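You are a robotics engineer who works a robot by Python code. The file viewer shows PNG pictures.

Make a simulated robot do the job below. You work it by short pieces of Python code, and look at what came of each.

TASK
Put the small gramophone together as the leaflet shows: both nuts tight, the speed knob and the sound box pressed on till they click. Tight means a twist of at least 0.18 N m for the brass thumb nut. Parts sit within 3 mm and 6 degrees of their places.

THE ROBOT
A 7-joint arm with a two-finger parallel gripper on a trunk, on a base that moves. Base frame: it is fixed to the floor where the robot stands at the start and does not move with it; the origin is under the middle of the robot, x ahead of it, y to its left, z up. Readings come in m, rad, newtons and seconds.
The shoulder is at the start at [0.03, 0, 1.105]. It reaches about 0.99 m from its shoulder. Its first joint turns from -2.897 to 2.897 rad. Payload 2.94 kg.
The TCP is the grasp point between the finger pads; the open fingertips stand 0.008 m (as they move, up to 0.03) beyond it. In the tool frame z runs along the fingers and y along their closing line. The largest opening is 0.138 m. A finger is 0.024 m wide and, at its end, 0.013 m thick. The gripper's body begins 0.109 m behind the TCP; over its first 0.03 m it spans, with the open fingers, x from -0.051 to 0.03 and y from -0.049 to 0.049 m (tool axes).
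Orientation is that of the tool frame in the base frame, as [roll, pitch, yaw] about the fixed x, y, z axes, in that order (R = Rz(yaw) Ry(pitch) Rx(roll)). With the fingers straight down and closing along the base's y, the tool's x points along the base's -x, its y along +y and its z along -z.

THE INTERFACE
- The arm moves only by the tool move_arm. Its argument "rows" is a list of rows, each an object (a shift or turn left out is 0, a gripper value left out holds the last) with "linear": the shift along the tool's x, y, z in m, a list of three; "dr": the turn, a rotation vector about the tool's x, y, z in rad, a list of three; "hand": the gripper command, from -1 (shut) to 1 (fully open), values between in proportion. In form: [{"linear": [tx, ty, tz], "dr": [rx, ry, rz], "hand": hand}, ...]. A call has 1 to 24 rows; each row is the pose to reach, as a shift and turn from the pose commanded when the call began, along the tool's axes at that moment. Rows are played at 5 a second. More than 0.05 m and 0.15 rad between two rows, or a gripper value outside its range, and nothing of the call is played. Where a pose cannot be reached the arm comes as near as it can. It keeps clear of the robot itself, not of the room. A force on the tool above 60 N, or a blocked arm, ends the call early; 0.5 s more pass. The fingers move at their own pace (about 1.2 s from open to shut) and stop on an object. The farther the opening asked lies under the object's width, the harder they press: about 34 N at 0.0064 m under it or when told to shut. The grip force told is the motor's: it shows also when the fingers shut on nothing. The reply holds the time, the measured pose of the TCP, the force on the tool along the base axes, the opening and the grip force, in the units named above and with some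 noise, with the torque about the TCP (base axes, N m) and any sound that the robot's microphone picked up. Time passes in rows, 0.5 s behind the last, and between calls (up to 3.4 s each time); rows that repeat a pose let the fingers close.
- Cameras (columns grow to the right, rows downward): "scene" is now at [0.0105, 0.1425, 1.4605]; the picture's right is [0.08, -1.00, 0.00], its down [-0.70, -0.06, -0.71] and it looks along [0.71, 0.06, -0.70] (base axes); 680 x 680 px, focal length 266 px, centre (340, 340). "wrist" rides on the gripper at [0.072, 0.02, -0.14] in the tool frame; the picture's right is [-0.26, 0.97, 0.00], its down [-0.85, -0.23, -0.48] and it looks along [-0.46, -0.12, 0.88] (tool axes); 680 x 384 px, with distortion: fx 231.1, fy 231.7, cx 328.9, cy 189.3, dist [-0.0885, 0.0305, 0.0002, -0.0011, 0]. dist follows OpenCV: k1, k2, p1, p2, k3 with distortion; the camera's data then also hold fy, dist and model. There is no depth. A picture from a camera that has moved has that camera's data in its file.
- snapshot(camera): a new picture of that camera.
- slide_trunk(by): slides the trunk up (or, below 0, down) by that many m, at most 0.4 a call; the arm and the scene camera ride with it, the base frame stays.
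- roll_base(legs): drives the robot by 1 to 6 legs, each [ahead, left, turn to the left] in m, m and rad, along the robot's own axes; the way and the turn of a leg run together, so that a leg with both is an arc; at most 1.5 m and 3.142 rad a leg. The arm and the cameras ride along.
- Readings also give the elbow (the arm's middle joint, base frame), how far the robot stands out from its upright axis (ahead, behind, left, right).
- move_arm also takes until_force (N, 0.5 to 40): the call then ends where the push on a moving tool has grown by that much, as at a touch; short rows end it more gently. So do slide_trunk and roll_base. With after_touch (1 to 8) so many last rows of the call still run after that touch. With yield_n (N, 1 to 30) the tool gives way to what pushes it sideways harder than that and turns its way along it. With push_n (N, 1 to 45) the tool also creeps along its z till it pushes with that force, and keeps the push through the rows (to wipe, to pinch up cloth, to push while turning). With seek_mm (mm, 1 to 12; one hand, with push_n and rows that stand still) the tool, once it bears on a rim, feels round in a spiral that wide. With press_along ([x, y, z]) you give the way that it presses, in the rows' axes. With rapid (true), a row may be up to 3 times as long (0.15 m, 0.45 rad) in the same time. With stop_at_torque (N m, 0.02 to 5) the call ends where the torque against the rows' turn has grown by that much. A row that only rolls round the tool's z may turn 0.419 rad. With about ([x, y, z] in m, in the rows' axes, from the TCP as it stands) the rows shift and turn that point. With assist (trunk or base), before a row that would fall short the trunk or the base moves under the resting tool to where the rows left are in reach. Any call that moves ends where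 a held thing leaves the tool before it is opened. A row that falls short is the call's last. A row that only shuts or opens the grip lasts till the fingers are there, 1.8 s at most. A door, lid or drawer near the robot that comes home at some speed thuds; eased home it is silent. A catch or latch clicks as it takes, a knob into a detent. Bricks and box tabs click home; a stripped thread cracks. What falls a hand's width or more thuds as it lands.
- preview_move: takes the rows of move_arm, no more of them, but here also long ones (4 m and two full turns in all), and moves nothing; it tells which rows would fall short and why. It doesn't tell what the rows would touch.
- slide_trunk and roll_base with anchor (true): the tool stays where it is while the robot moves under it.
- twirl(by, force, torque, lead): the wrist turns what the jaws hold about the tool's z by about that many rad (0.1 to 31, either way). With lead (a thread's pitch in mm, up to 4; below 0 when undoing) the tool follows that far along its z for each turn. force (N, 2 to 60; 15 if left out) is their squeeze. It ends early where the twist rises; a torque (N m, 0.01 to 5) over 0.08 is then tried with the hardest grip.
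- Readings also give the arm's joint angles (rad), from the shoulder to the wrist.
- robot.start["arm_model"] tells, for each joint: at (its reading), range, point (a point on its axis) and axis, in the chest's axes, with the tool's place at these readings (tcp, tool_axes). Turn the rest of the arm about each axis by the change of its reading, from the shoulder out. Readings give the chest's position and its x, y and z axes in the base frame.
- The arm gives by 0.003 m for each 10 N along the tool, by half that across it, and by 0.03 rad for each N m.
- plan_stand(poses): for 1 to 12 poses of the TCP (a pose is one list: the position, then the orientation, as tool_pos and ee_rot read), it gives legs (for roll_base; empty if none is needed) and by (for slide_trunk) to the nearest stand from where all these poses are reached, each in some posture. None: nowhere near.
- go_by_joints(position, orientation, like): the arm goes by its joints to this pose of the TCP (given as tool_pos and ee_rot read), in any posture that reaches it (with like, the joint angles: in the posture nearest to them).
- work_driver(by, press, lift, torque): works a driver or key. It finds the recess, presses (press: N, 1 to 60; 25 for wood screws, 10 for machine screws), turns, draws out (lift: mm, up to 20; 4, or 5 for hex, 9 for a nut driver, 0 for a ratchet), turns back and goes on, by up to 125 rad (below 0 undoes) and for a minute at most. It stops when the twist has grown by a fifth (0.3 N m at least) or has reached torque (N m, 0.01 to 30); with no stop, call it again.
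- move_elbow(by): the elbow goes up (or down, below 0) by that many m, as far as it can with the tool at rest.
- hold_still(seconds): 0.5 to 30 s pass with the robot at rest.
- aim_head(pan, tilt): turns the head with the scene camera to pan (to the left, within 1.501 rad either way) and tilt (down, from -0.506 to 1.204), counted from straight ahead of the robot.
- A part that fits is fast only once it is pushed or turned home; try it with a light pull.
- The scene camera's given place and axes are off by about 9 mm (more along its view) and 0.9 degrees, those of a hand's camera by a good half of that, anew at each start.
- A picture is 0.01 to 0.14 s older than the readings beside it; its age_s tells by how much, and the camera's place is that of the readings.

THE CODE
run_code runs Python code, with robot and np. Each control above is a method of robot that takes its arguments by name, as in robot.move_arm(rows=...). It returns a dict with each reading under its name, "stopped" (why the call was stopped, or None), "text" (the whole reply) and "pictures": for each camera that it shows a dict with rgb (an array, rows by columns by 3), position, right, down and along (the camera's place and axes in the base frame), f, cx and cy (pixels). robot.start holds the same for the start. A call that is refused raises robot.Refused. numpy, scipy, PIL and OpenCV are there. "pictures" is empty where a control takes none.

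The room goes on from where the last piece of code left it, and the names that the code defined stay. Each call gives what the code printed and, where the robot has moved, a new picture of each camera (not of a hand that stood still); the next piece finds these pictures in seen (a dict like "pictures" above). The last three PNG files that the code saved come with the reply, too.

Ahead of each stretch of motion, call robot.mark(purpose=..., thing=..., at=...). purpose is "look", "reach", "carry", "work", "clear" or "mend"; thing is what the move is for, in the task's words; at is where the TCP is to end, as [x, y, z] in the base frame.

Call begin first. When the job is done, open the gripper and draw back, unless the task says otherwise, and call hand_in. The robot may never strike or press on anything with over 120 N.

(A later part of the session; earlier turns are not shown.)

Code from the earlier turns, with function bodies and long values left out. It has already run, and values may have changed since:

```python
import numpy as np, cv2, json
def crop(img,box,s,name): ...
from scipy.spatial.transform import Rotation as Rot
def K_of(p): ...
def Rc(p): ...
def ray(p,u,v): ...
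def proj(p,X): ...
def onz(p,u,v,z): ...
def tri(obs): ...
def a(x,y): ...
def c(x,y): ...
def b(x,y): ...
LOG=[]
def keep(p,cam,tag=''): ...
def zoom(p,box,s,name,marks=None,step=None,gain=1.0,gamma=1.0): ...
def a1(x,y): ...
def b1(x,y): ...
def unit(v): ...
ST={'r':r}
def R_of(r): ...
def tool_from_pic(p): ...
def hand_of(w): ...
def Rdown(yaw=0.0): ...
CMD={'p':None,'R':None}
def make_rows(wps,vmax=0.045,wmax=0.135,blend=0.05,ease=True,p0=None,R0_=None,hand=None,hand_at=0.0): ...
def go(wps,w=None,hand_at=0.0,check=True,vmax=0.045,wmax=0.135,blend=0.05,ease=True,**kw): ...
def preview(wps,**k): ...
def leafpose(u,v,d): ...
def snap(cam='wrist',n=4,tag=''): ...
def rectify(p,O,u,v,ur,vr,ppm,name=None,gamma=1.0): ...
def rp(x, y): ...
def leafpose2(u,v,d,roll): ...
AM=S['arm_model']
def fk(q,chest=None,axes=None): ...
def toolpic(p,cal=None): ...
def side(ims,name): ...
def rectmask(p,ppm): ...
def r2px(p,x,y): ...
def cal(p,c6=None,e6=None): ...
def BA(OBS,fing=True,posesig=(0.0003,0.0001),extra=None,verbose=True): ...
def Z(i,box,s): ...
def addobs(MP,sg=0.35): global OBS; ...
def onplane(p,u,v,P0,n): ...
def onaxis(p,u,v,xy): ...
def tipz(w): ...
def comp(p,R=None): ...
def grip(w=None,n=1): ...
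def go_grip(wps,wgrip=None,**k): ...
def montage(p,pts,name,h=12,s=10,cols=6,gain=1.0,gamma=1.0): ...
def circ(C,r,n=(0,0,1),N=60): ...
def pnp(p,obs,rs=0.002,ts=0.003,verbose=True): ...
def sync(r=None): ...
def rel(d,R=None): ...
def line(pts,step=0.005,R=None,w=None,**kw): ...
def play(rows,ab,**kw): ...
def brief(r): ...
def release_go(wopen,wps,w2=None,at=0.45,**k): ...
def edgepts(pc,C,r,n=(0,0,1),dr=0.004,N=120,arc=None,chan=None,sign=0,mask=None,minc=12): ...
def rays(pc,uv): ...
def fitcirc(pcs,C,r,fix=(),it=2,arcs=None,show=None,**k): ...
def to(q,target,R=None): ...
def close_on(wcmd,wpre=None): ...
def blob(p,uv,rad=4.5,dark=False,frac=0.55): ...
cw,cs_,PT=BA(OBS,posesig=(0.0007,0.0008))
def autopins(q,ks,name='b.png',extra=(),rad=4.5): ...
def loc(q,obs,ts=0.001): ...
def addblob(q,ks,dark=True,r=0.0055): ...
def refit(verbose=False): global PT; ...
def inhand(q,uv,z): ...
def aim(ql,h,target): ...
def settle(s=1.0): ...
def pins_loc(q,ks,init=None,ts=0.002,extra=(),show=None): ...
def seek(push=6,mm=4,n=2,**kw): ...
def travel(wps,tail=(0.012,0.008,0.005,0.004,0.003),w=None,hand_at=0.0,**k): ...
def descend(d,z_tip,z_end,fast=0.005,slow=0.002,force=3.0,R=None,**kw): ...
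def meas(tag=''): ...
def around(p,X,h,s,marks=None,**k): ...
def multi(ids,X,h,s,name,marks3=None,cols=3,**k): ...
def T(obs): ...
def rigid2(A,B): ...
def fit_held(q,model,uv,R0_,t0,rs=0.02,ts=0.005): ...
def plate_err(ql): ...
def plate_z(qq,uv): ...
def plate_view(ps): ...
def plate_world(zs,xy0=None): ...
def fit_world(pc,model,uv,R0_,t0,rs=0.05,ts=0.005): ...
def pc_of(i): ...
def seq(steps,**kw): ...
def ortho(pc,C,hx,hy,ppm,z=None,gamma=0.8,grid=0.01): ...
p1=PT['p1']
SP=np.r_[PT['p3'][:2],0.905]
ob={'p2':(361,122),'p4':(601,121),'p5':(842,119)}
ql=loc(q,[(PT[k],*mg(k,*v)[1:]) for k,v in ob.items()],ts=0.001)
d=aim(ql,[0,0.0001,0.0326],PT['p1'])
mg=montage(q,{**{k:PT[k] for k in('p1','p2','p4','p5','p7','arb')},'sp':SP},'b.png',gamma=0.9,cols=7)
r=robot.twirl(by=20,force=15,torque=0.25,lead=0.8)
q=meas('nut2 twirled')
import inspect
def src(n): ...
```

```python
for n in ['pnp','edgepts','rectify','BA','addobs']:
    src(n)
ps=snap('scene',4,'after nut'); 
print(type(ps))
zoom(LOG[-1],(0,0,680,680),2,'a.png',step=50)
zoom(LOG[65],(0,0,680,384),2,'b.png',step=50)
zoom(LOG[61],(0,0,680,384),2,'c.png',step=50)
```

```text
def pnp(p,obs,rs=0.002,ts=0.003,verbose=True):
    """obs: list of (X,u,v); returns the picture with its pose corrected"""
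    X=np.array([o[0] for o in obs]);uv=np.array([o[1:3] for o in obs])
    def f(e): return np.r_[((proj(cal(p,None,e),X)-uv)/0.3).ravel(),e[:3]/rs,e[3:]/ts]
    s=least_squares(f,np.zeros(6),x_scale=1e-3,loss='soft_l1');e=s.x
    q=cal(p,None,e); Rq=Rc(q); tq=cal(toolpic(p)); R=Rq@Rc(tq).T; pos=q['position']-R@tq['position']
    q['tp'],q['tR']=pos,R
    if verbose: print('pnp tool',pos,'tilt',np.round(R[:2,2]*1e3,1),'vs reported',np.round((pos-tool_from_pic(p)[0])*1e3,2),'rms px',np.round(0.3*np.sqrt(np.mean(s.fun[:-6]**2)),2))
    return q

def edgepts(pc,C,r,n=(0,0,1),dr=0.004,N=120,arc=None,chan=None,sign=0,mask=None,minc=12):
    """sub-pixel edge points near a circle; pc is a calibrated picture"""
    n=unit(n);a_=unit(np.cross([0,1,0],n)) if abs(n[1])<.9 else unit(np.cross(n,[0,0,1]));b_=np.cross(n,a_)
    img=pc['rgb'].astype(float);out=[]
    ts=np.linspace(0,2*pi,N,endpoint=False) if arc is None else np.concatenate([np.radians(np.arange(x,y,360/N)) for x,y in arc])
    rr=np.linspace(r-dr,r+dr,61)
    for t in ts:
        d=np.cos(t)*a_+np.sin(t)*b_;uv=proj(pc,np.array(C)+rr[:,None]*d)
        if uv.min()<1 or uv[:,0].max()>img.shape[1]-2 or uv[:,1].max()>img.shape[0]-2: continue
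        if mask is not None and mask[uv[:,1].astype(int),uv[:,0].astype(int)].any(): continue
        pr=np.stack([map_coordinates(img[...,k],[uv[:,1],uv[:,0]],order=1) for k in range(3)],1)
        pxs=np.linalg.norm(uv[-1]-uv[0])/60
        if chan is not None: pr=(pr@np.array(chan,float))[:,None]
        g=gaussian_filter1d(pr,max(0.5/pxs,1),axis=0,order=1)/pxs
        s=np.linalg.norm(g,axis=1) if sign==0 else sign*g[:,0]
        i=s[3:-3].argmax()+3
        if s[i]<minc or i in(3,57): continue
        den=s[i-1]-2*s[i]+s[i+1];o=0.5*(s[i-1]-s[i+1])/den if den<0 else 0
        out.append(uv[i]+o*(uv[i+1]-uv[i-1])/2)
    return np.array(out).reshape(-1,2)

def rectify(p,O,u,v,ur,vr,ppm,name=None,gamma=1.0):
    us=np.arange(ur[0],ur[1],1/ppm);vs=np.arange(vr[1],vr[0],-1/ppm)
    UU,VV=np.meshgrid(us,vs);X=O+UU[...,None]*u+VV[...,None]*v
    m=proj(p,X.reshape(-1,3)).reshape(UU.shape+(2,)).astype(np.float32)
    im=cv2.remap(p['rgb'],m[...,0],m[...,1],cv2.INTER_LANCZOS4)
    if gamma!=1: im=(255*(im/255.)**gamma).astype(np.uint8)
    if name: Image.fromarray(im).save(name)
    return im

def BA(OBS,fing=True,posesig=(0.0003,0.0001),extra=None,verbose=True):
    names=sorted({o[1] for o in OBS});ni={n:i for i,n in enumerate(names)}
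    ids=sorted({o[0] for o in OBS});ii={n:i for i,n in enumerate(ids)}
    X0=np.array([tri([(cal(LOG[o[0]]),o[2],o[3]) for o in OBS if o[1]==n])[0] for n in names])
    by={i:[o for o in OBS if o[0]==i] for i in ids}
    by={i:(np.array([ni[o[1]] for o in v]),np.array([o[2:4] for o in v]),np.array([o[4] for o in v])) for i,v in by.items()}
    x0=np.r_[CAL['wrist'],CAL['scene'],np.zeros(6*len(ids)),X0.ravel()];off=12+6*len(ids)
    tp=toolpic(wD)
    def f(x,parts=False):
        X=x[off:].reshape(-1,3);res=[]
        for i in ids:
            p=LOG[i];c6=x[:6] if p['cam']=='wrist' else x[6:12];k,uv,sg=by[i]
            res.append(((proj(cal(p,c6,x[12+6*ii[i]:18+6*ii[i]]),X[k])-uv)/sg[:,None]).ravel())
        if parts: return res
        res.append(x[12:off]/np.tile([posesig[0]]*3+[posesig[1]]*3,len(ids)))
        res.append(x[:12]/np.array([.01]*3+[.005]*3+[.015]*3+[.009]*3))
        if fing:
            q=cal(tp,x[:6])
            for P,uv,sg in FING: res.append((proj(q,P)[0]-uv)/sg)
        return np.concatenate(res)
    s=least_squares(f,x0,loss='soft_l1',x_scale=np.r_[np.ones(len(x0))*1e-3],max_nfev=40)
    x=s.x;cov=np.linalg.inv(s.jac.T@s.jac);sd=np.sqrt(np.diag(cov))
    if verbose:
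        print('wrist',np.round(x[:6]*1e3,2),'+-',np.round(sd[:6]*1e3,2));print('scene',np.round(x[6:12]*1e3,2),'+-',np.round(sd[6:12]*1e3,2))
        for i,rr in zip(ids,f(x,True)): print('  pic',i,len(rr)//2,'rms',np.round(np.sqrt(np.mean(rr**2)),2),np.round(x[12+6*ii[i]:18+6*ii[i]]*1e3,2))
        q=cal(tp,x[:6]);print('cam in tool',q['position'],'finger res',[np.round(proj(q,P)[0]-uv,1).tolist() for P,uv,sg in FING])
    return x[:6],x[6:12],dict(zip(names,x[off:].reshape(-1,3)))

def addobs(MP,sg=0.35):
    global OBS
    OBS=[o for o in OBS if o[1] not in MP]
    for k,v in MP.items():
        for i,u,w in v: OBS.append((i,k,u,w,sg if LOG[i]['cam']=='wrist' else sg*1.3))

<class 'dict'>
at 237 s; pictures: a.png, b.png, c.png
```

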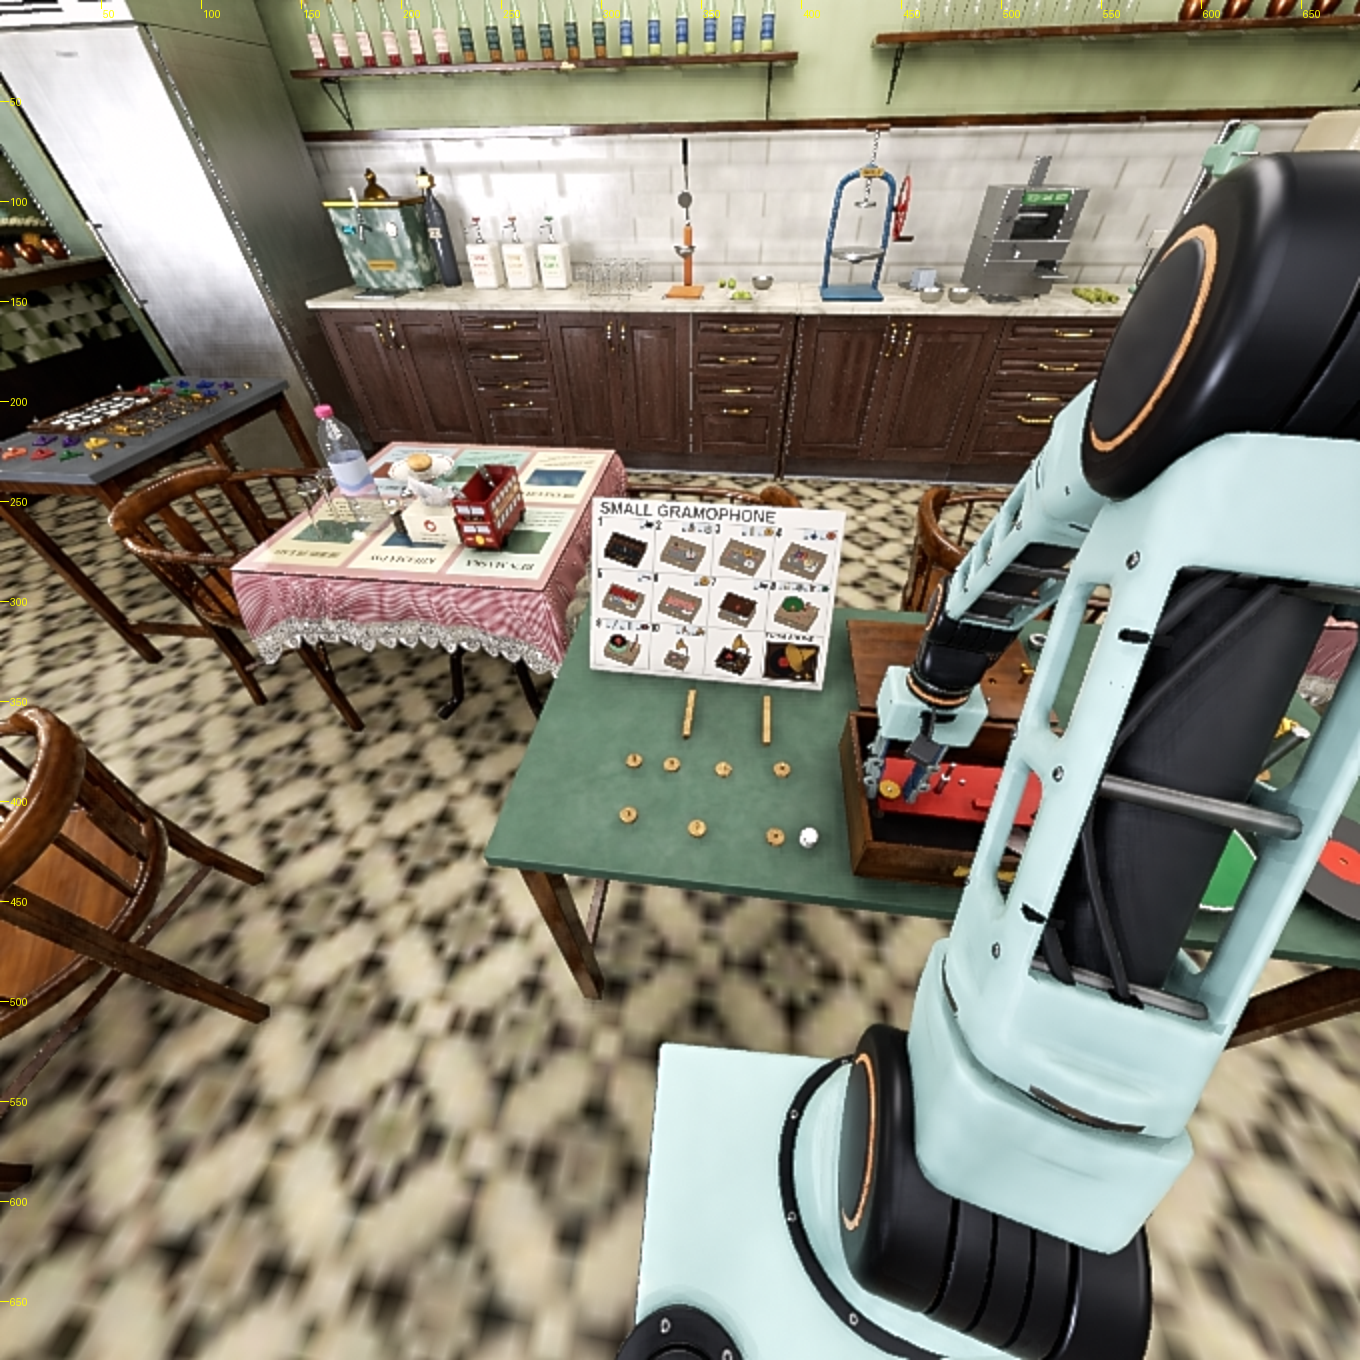

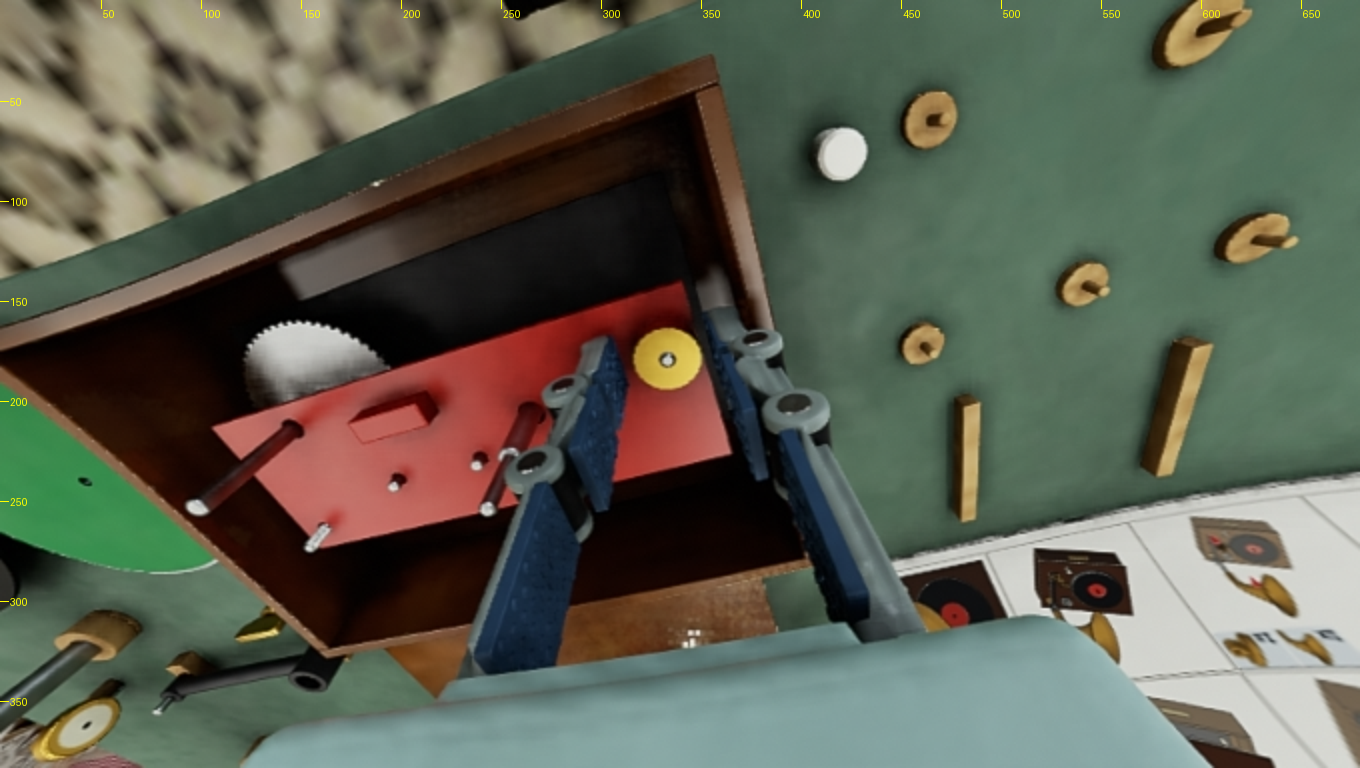

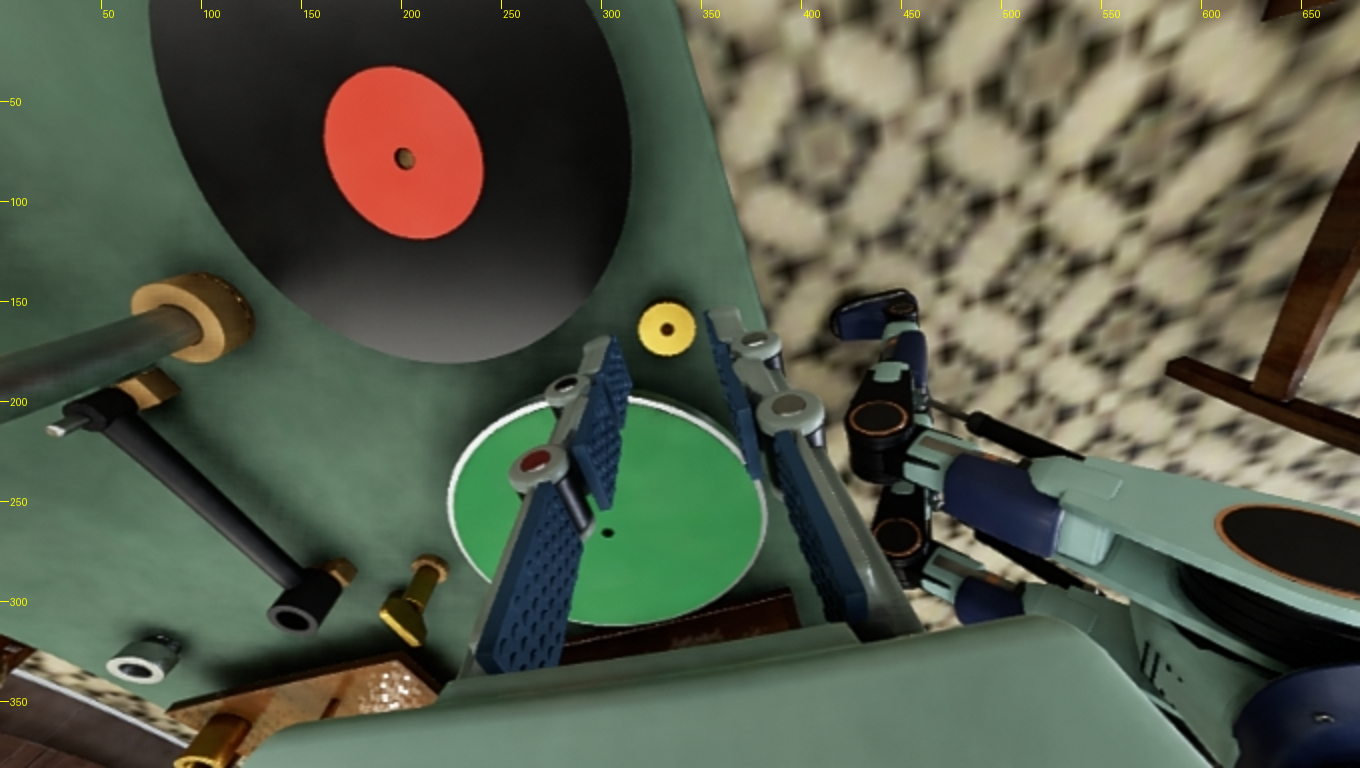

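```python
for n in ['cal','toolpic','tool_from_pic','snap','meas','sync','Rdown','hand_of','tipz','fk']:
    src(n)
for i,p in enumerate(LOG): print(i,p['cam'],p.get('tag'),np.round(p['position'],3),np.round(p['along'],2))
mg=montage(LOG[65],{k:PT[k] for k in ['p1','p2','p4','p5','p7','arb','cNL','cFL','cFR','cNR','stand a','stand b','leaf BR']},'a.png',h=12,s=10)
```

```text
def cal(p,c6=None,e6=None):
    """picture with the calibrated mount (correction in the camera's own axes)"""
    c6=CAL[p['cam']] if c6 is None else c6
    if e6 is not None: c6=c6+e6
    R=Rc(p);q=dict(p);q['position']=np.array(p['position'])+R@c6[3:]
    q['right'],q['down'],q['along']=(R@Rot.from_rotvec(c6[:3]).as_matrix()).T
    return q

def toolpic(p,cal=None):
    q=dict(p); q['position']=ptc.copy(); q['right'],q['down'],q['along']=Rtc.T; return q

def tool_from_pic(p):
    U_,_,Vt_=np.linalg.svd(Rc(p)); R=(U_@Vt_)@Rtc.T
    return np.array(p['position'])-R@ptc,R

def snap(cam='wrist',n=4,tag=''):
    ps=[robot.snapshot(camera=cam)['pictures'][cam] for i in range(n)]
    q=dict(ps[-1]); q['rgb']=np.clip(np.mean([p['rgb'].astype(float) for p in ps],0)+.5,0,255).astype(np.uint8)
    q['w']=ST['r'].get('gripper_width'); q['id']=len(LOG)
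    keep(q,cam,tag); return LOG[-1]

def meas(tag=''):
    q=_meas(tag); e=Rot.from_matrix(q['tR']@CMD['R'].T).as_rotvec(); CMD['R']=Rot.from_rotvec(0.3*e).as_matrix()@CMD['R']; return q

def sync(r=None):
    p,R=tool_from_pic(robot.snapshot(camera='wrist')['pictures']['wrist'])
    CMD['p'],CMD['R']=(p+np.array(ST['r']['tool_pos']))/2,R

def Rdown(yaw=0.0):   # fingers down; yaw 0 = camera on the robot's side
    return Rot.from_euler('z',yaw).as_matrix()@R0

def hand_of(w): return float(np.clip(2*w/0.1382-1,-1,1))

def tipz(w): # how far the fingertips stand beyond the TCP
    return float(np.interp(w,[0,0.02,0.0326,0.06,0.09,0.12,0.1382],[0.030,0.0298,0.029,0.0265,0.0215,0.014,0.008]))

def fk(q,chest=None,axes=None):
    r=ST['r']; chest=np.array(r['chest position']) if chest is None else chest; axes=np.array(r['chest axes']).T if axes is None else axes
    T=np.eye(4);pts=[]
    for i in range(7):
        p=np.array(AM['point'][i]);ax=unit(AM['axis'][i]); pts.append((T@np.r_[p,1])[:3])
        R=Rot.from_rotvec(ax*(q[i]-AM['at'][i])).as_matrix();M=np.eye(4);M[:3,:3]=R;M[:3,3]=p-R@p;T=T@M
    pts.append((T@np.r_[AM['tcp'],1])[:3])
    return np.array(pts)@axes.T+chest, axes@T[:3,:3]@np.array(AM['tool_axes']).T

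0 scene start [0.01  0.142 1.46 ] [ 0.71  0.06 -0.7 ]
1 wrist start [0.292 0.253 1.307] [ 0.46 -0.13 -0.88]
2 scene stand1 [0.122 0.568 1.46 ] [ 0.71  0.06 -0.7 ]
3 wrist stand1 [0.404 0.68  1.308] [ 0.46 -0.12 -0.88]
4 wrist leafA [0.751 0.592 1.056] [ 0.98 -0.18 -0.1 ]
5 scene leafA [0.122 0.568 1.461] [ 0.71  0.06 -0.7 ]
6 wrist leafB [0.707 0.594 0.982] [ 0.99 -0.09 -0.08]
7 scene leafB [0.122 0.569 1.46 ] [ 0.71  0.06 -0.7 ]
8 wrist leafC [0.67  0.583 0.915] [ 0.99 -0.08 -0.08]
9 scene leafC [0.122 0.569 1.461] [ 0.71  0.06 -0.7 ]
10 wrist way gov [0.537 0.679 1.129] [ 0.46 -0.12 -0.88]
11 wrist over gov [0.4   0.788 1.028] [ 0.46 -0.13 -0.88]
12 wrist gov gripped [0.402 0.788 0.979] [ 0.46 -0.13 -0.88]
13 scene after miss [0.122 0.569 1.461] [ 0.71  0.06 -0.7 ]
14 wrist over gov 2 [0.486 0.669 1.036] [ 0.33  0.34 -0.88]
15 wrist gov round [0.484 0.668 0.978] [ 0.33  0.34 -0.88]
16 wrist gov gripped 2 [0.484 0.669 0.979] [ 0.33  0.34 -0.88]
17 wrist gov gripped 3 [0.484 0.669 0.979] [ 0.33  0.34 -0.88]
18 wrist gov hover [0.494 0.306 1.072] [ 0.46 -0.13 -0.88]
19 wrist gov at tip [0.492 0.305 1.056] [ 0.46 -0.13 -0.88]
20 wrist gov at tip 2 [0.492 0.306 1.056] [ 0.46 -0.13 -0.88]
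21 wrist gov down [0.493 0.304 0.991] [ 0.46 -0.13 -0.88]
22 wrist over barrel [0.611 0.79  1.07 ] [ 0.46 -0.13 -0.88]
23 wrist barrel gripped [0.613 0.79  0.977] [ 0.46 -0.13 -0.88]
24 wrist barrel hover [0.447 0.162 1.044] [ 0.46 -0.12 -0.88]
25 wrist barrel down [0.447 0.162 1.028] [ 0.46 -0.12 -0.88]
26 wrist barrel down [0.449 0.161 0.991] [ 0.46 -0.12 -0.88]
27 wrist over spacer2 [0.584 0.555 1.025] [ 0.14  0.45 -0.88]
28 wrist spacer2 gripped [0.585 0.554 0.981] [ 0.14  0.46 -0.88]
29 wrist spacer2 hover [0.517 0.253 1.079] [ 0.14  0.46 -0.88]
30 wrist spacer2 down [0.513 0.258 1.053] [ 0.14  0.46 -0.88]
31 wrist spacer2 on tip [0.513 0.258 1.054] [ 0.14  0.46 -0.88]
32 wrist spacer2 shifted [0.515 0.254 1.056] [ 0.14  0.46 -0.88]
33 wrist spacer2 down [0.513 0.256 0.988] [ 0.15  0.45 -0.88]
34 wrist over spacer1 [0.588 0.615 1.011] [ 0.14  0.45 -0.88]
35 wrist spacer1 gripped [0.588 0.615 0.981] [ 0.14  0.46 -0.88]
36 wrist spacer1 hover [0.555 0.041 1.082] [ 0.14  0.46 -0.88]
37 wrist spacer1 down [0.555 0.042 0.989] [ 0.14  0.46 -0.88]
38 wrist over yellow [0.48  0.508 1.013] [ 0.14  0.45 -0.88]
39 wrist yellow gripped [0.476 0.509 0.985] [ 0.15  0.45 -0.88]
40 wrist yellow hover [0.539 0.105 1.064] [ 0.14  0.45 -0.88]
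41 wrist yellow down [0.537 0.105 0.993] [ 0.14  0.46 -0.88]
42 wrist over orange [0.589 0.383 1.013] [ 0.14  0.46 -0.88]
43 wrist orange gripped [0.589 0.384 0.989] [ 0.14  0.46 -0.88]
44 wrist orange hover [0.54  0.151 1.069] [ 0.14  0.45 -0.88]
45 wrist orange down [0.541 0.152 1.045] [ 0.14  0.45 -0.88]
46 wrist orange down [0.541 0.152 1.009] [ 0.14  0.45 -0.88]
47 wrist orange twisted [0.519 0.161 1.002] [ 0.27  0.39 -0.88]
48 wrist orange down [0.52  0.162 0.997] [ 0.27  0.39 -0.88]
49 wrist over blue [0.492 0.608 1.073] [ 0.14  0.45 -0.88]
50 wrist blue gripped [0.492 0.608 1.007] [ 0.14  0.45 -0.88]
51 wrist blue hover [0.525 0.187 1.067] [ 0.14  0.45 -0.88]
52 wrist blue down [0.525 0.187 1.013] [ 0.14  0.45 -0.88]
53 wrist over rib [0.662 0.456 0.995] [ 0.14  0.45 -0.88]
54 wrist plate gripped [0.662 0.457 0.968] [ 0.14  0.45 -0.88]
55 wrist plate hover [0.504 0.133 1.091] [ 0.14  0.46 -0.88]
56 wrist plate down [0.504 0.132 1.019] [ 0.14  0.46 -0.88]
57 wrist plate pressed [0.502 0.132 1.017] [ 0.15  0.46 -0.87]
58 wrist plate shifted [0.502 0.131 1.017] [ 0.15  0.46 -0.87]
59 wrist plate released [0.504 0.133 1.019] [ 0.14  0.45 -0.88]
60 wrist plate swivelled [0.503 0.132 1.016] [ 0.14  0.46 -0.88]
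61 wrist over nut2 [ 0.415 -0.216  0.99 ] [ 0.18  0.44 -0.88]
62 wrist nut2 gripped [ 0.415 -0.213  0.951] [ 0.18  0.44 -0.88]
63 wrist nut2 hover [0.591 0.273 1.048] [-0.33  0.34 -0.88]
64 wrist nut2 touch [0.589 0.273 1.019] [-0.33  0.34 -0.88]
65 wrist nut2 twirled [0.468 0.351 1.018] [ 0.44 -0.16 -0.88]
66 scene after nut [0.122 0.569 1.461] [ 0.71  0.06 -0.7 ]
at 237 s; pictures: a.png
```

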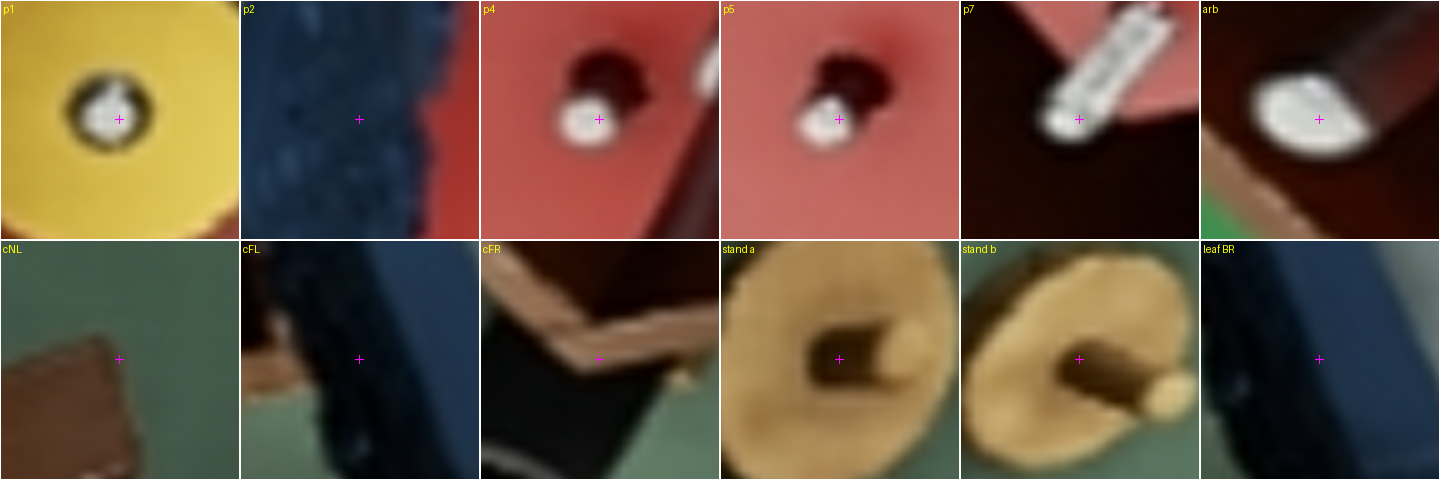

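```python
print(ST['r']['text'])
zoom(LOG[0],(330,230,560,420),7,'a.png',step=10,gamma=0.85)
zoom(LOG[24],(0,0,680,384),2.5,'b.png',step=50,gamma=0.85)
zoom(LOG[36],(0,0,680,384),2.5,'c.png',step=50,gamma=0.85)
```

```text
t: 237.1
tool_pos: [0.5368, 0.3245, 0.8778]
ee_rot: [-3.139, -0.009, 3.059]
ft_force: [0.3, -1.6, 0.7]
mean force: [0.04, -1.13, 0.11]
torque: [0.01, -0.01, -0.03]
gripper_width: 0.038
grip_force: 0.0
joint angles: [0.216, 0.435, -0.038, 2.103, 0.023, 0.613, -0.185]
elbow: [0.3201, 0.3865, 1.4189]
trunk travel left (down, up): [-0.326, 0.128]
robot x, y, heading: [0.1116, 0.422, 0.005]
stands out: [0.478, 0.283, 0.283, 0.283]
chest position: [0.1116, 0.4269, 1.1048]
chest axes: [[1.0, 0.0031, 0.0], [-0.0031, 1.0, 0.0001], [0.0, -0.0001, 1.0]]
head pan, tilt: [0.082, 0.777]
fingers rolled: 19.076
strokes: 8
stopped: the twist at the wrist rose to the torque asked for
at 237 s; pictures: a.png, b.png, c.png
```

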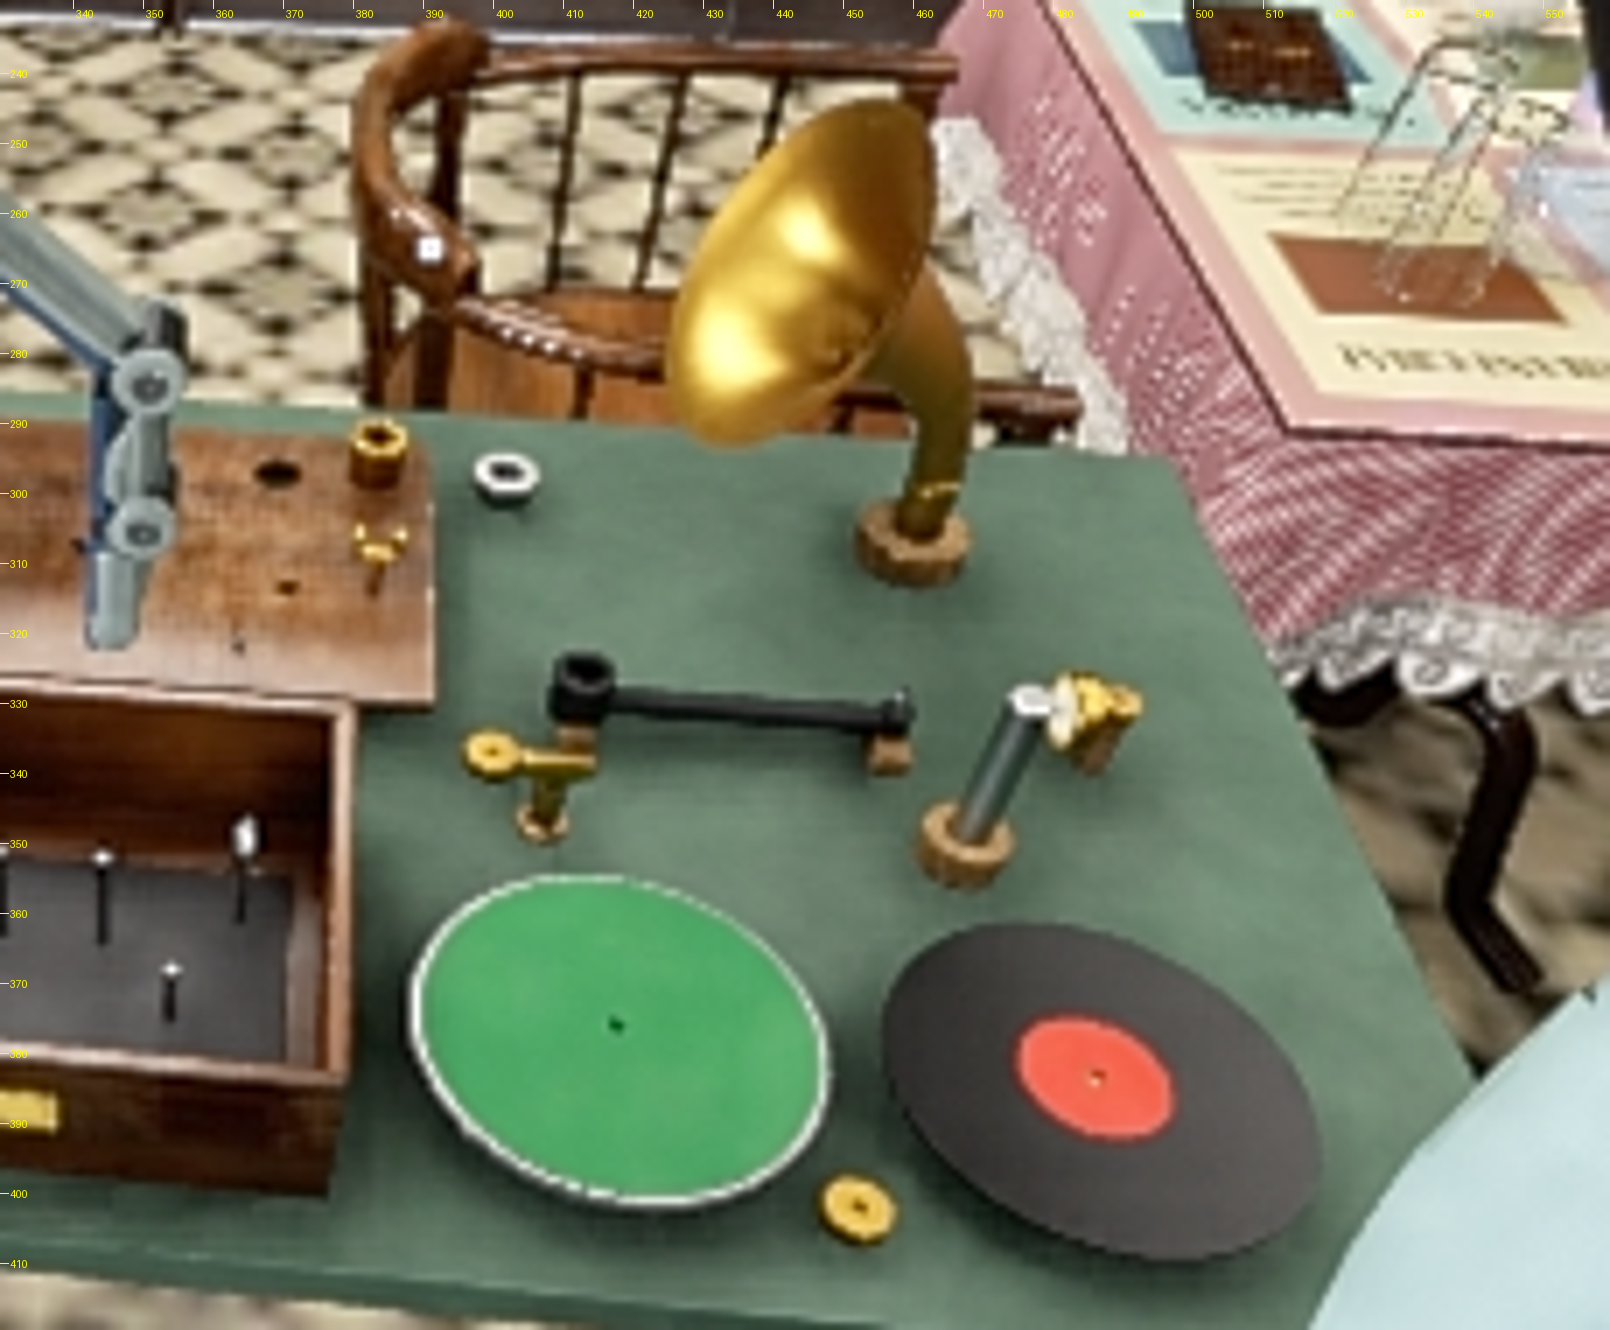

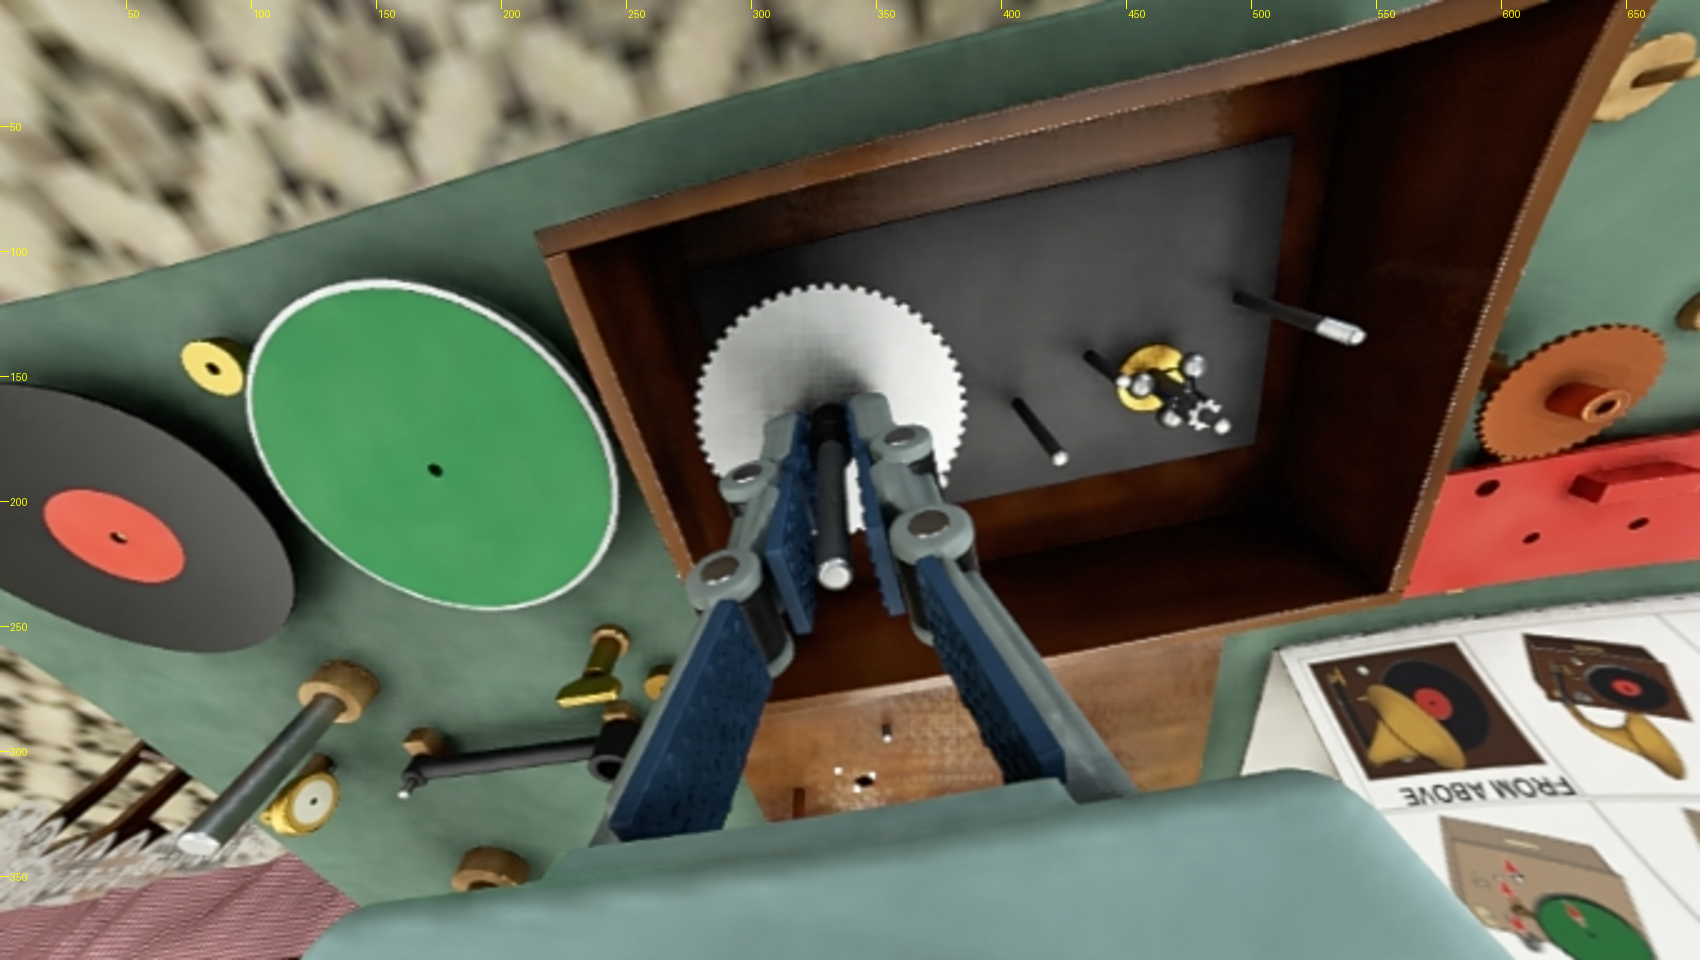

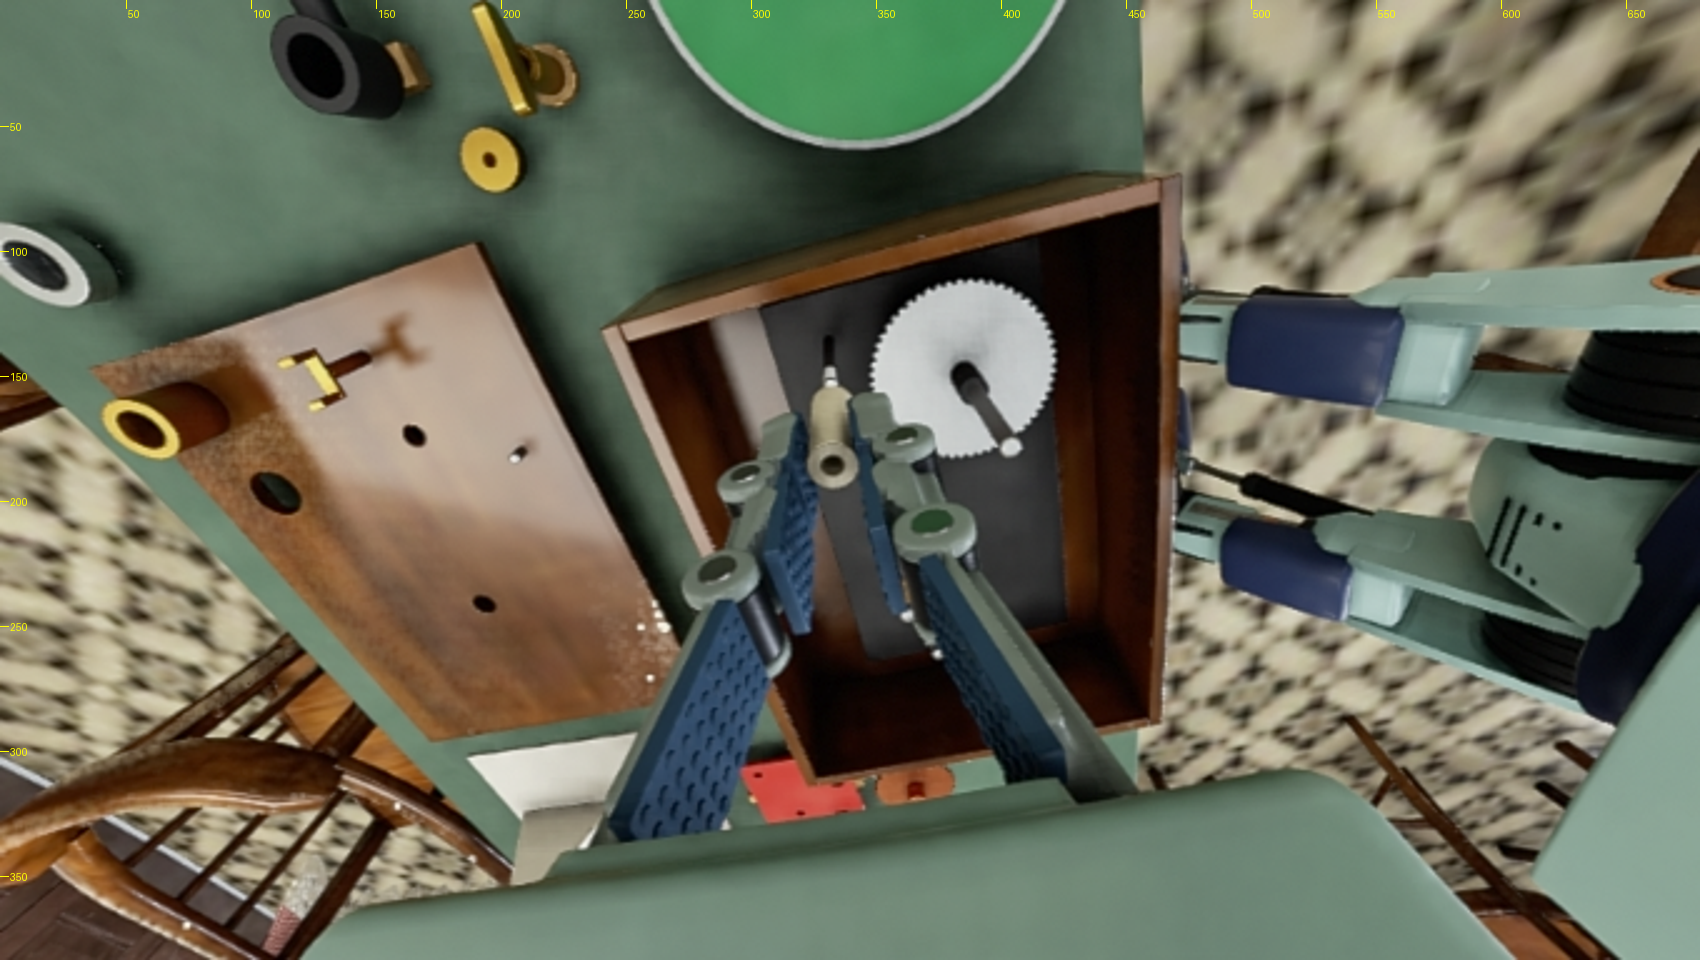

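```python
def z0(x,y): return (0,330+x/7-.5,230+y/7-.5)
def zz(i,x,y,s=2.5): return (i,x/s-.5,y/s-.5)
print('post top',T([z0(1030,698),zz(24,199,843)]))
print('nut1',T([z0(492,751),zz(36,489,160)]))
print('key +y end',T([z0(527,755),zz(36,525,110),zz(24,615,692)]))
print('key -y end',T([z0(594,762),zz(36,479,5),zz(24,560,701)]))
print('ring top',T([z0(584,667),zz(36,315,65),zz(61,294,617,2)]))
print('arm pin',T([z0(901,692),zz(24,404,793),zz(61,53,432,2),zz(65,158,711,2)]))
print('cup top',T([z0(506,471),zz(36,35,265),zz(61,136,667,2)]))
print('socket top',T([z0(379,435),zz(36,141,427)]))
print('sbox disc',T([z0(1062,712),zz(24,314,801),zz(65,86,725,2)]))
print('horn holder',onz(cal(LOG[0]),*z0(915,533)[1:],0.80))
hb=onz(cal(LOG[0]),*z0(915,533)[1:],0.80)
for nm,xy in [('bell top',(885,102)),('bell bottom',(725,445)),('bell left',(672,350)),('neck',(950,330))]:
    print(nm,[np.round(onplane(cal(LOG[0]),*z0(*xy)[1:],np.array([x_,0,0]),np.array([1.,0,0])),3) for x_ in (0.80,0.84,0.88)])
```

```text
post top (array([ 0.6514, -0.2349,  0.8884]), array([0.2, 0.2]))
nut1 (array([ 0.7032, -0.0148,  0.7892]), array([0.3, 0.3]))
key +y end (array([ 0.6621, -0.0212,  0.8261]), array([1.9, 1.4, 0.8]))
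key -y end (array([ 0.6606, -0.0548,  0.8265]), array([0.2, 0.3, 0.4]))
ring top (array([ 0.7377, -0.0605,  0.8173]), array([1.4, 0.9, 1.1]))
arm pin (array([ 0.7269, -0.2167,  0.8209]), array([1.5, 0.9, 1.3, 0.7]))
cup top (array([ 0.937 , -0.0395,  0.7964]), array([0.8, 0.6, 0.2]))
socket top (array([0.9258, 0.0398, 0.826 ]), array([0., 0.]))
sbox disc (array([ 0.7227, -0.2933,  0.8176]), array([1.1, 0.9, 1.1]))
horn holder [ 0.8862 -0.2644  0.8   ]
bell top [array([ 0.8  , -0.144,  1.094]), array([ 0.84 , -0.158,  1.075]), array([ 0.88 , -0.172,  1.056])]
bell bottom [array([ 0.8  , -0.118,  0.915]), array([ 0.84 , -0.131,  0.887]), array([ 0.88 , -0.144,  0.86 ])]
bell left [array([ 0.8  , -0.081,  0.968]), array([ 0.84 , -0.092,  0.943]), array([ 0.88 , -0.103,  0.918])]
neck [array([ 0.8  , -0.206,  0.984]), array([ 0.84 , -0.223,  0.96 ]), array([ 0.88 , -0.24 ,  0.936])]
at 237 s; pictures: none, as the robot has not moved
```

```python
print(AM['range'])
def pose(p,R): return list(map(float,p))+list(map(float,Rot.from_matrix(R).as_euler('xyz')))
D=np.radians
poses=[pose([0.703,-0.015,0.811],Rdown(0)),pose([0.577,0.113,0.878],Rdown(0)),pose([0.926,0.04,0.838],Rdown(D(38))),pose([0.926,0.04,0.96],Rdown(D(38))),pose([0.637,0.091,0.90],Rdown(D(38))),
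 pose([0.497,0.426,0.812],Rdown(D(60))),pose([0.46,0.1685,0.90],Rdown(D(60))),pose([0.937,-0.04,0.812],Rdown(D(0))),pose([0.619,0.148,0.90],Rdown(D(0))),pose([0.661,-0.038,0.84],Rdown(D(88))),pose([0.517,0.1415,0.93],Rdown(D(88)))]
print(robot.plan_stand(poses=poses)['text'])
print(np.array(AM['point']),np.array(AM['axis']),AM['at'],AM['tcp'])
```

```text
[[-2.86234, 2.86234], [-1.46608, 2.05949], [-2.56563, 2.56563], [0.03491, 2.56563], [-2.86234, 2.86234], [-2.00713, 2.00713], [-3.00197, 3.00197]]
legs: [[0.375, -0.225, 0.0], [0.0, 0.0, 0.524]]
by: -0.3
[[ 0.03    0.     -0.14  ]
 [ 0.03    0.      0.    ]
 [ 0.0358  0.0035  0.1078]
 [ 0.0772  0.0313  0.3572]
 [ 0.1721  0.0981  0.3729]
 [ 0.364   0.2335  0.3345]
 [ 0.364   0.2335  0.2645]] [[ 0.      0.     -1.    ]
 [-0.5167  0.8562  0.    ]
 [ 0.0535  0.0323  0.998 ]
 [-0.5759  0.8175  0.0044]
 [ 0.8064  0.5689 -0.1611]
 [-0.5765  0.8171  0.    ]
 [ 0.0001  0.0001 -1.    ]] [-0.54297, 0.06248, 0.07086, 1.67028, -0.00454, 1.40883, 0.61436] [0.364, 0.2335, 0.0625]
at 237 s; pictures: scene, wrist
```

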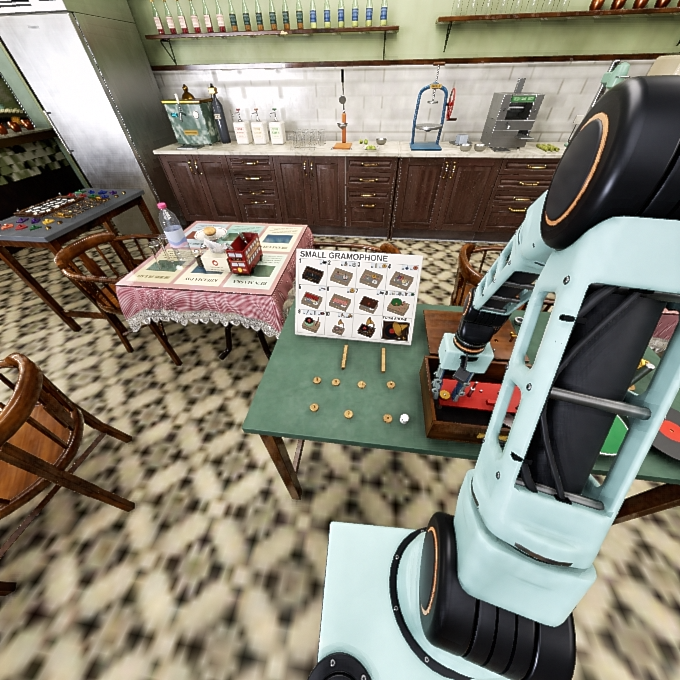

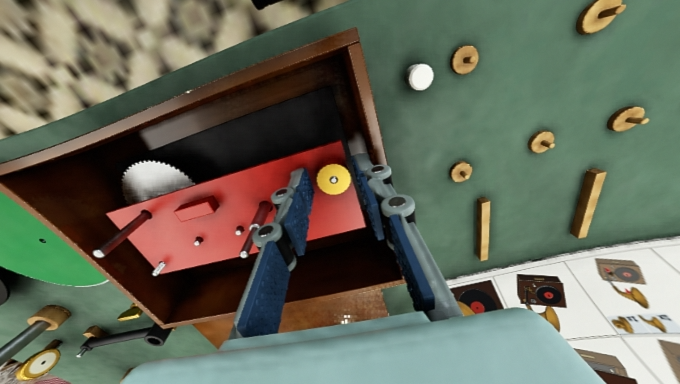

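```python
robot.mark(purpose='clear',thing='brass thumb nut',at=[0.537,0.36,0.98])
p=CMD['p'].copy()
r=go([(p+[0,-0.0015,0.02],None,0.005),(p+[0,-0.001,0.07],None,0.02),(np.array([0.537,0.36,0.98]),Rdown(0))],vmax=0.035)
robot.mark(purpose='reach',thing='second brass thumb nut',at=[0.65,-0.112,0.98])
r=robot.roll_base(legs=[[0.111,-0.4726,-0.005]]); ST['r']=r; print(r['text']); sync()
qs=snap('scene',4,'stand2'); qw=meas('stand2')
zoom(qs,(170,150,680,520),3,'a.png',step=20,gamma=0.85); zoom(qw,(0,0,680,384),2.5,'b.png',step=50,gamma=0.85)
print(qs['id'],qw['id'])
```

```text
tool_pos=[0.5358, 0.3604, 0.9787] | ee_rot=[3.138, 0.003, 3.134] | ft_force=[-0.6, -0.1, 0.8] | torque=[0.02, -0.01, -0.01] | gripper_width=0.0384 | grip_force=0.0 | joint angles=[0.162, 0.213, -0.009, 2.058, 0.007, 0.871, -0.164]
t: 243.6
tool_pos: [0.6516, -0.1158, 0.9791]
ee_rot: [3.138, 0.0, 3.136]
ft_force: [-0.3, -0.1, -0.5]
torque: [0.02, 0.0, 0.02]
gripper_width: 0.0384
grip_force: 0.1
joint angles: [0.162, 0.213, -0.009, 2.056, 0.009, 0.873, -0.166]
elbow: [0.3681, -0.0707, 1.4495]
trunk travel left (down, up): [-0.326, 0.128]
robot x, y, heading: [0.2291, -0.0527, 0.007]
stands out: [0.475, 0.283, 0.283, 0.283]
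chest position: [0.226, -0.0521, 1.1064]
chest axes: [[1.0, 0.0052, 0.0001], [-0.0052, 1.0, -0.0002], [-0.0001, 0.0002, 1.0]]
head pan, tilt: [0.082, 0.777]
pic 68 at [ 0.6515 -0.1166  0.9793] | minus old cmd: pic [ 0.2 -0.7 -0.2] read [-0.2  0.7  0.2] fk [-1.7 -0.2  1.9] rot [0. 0. 0.] tilt [0.4 4.5]
67 68
at 244 s; pictures: scene, wrist, a.png, b.png
```

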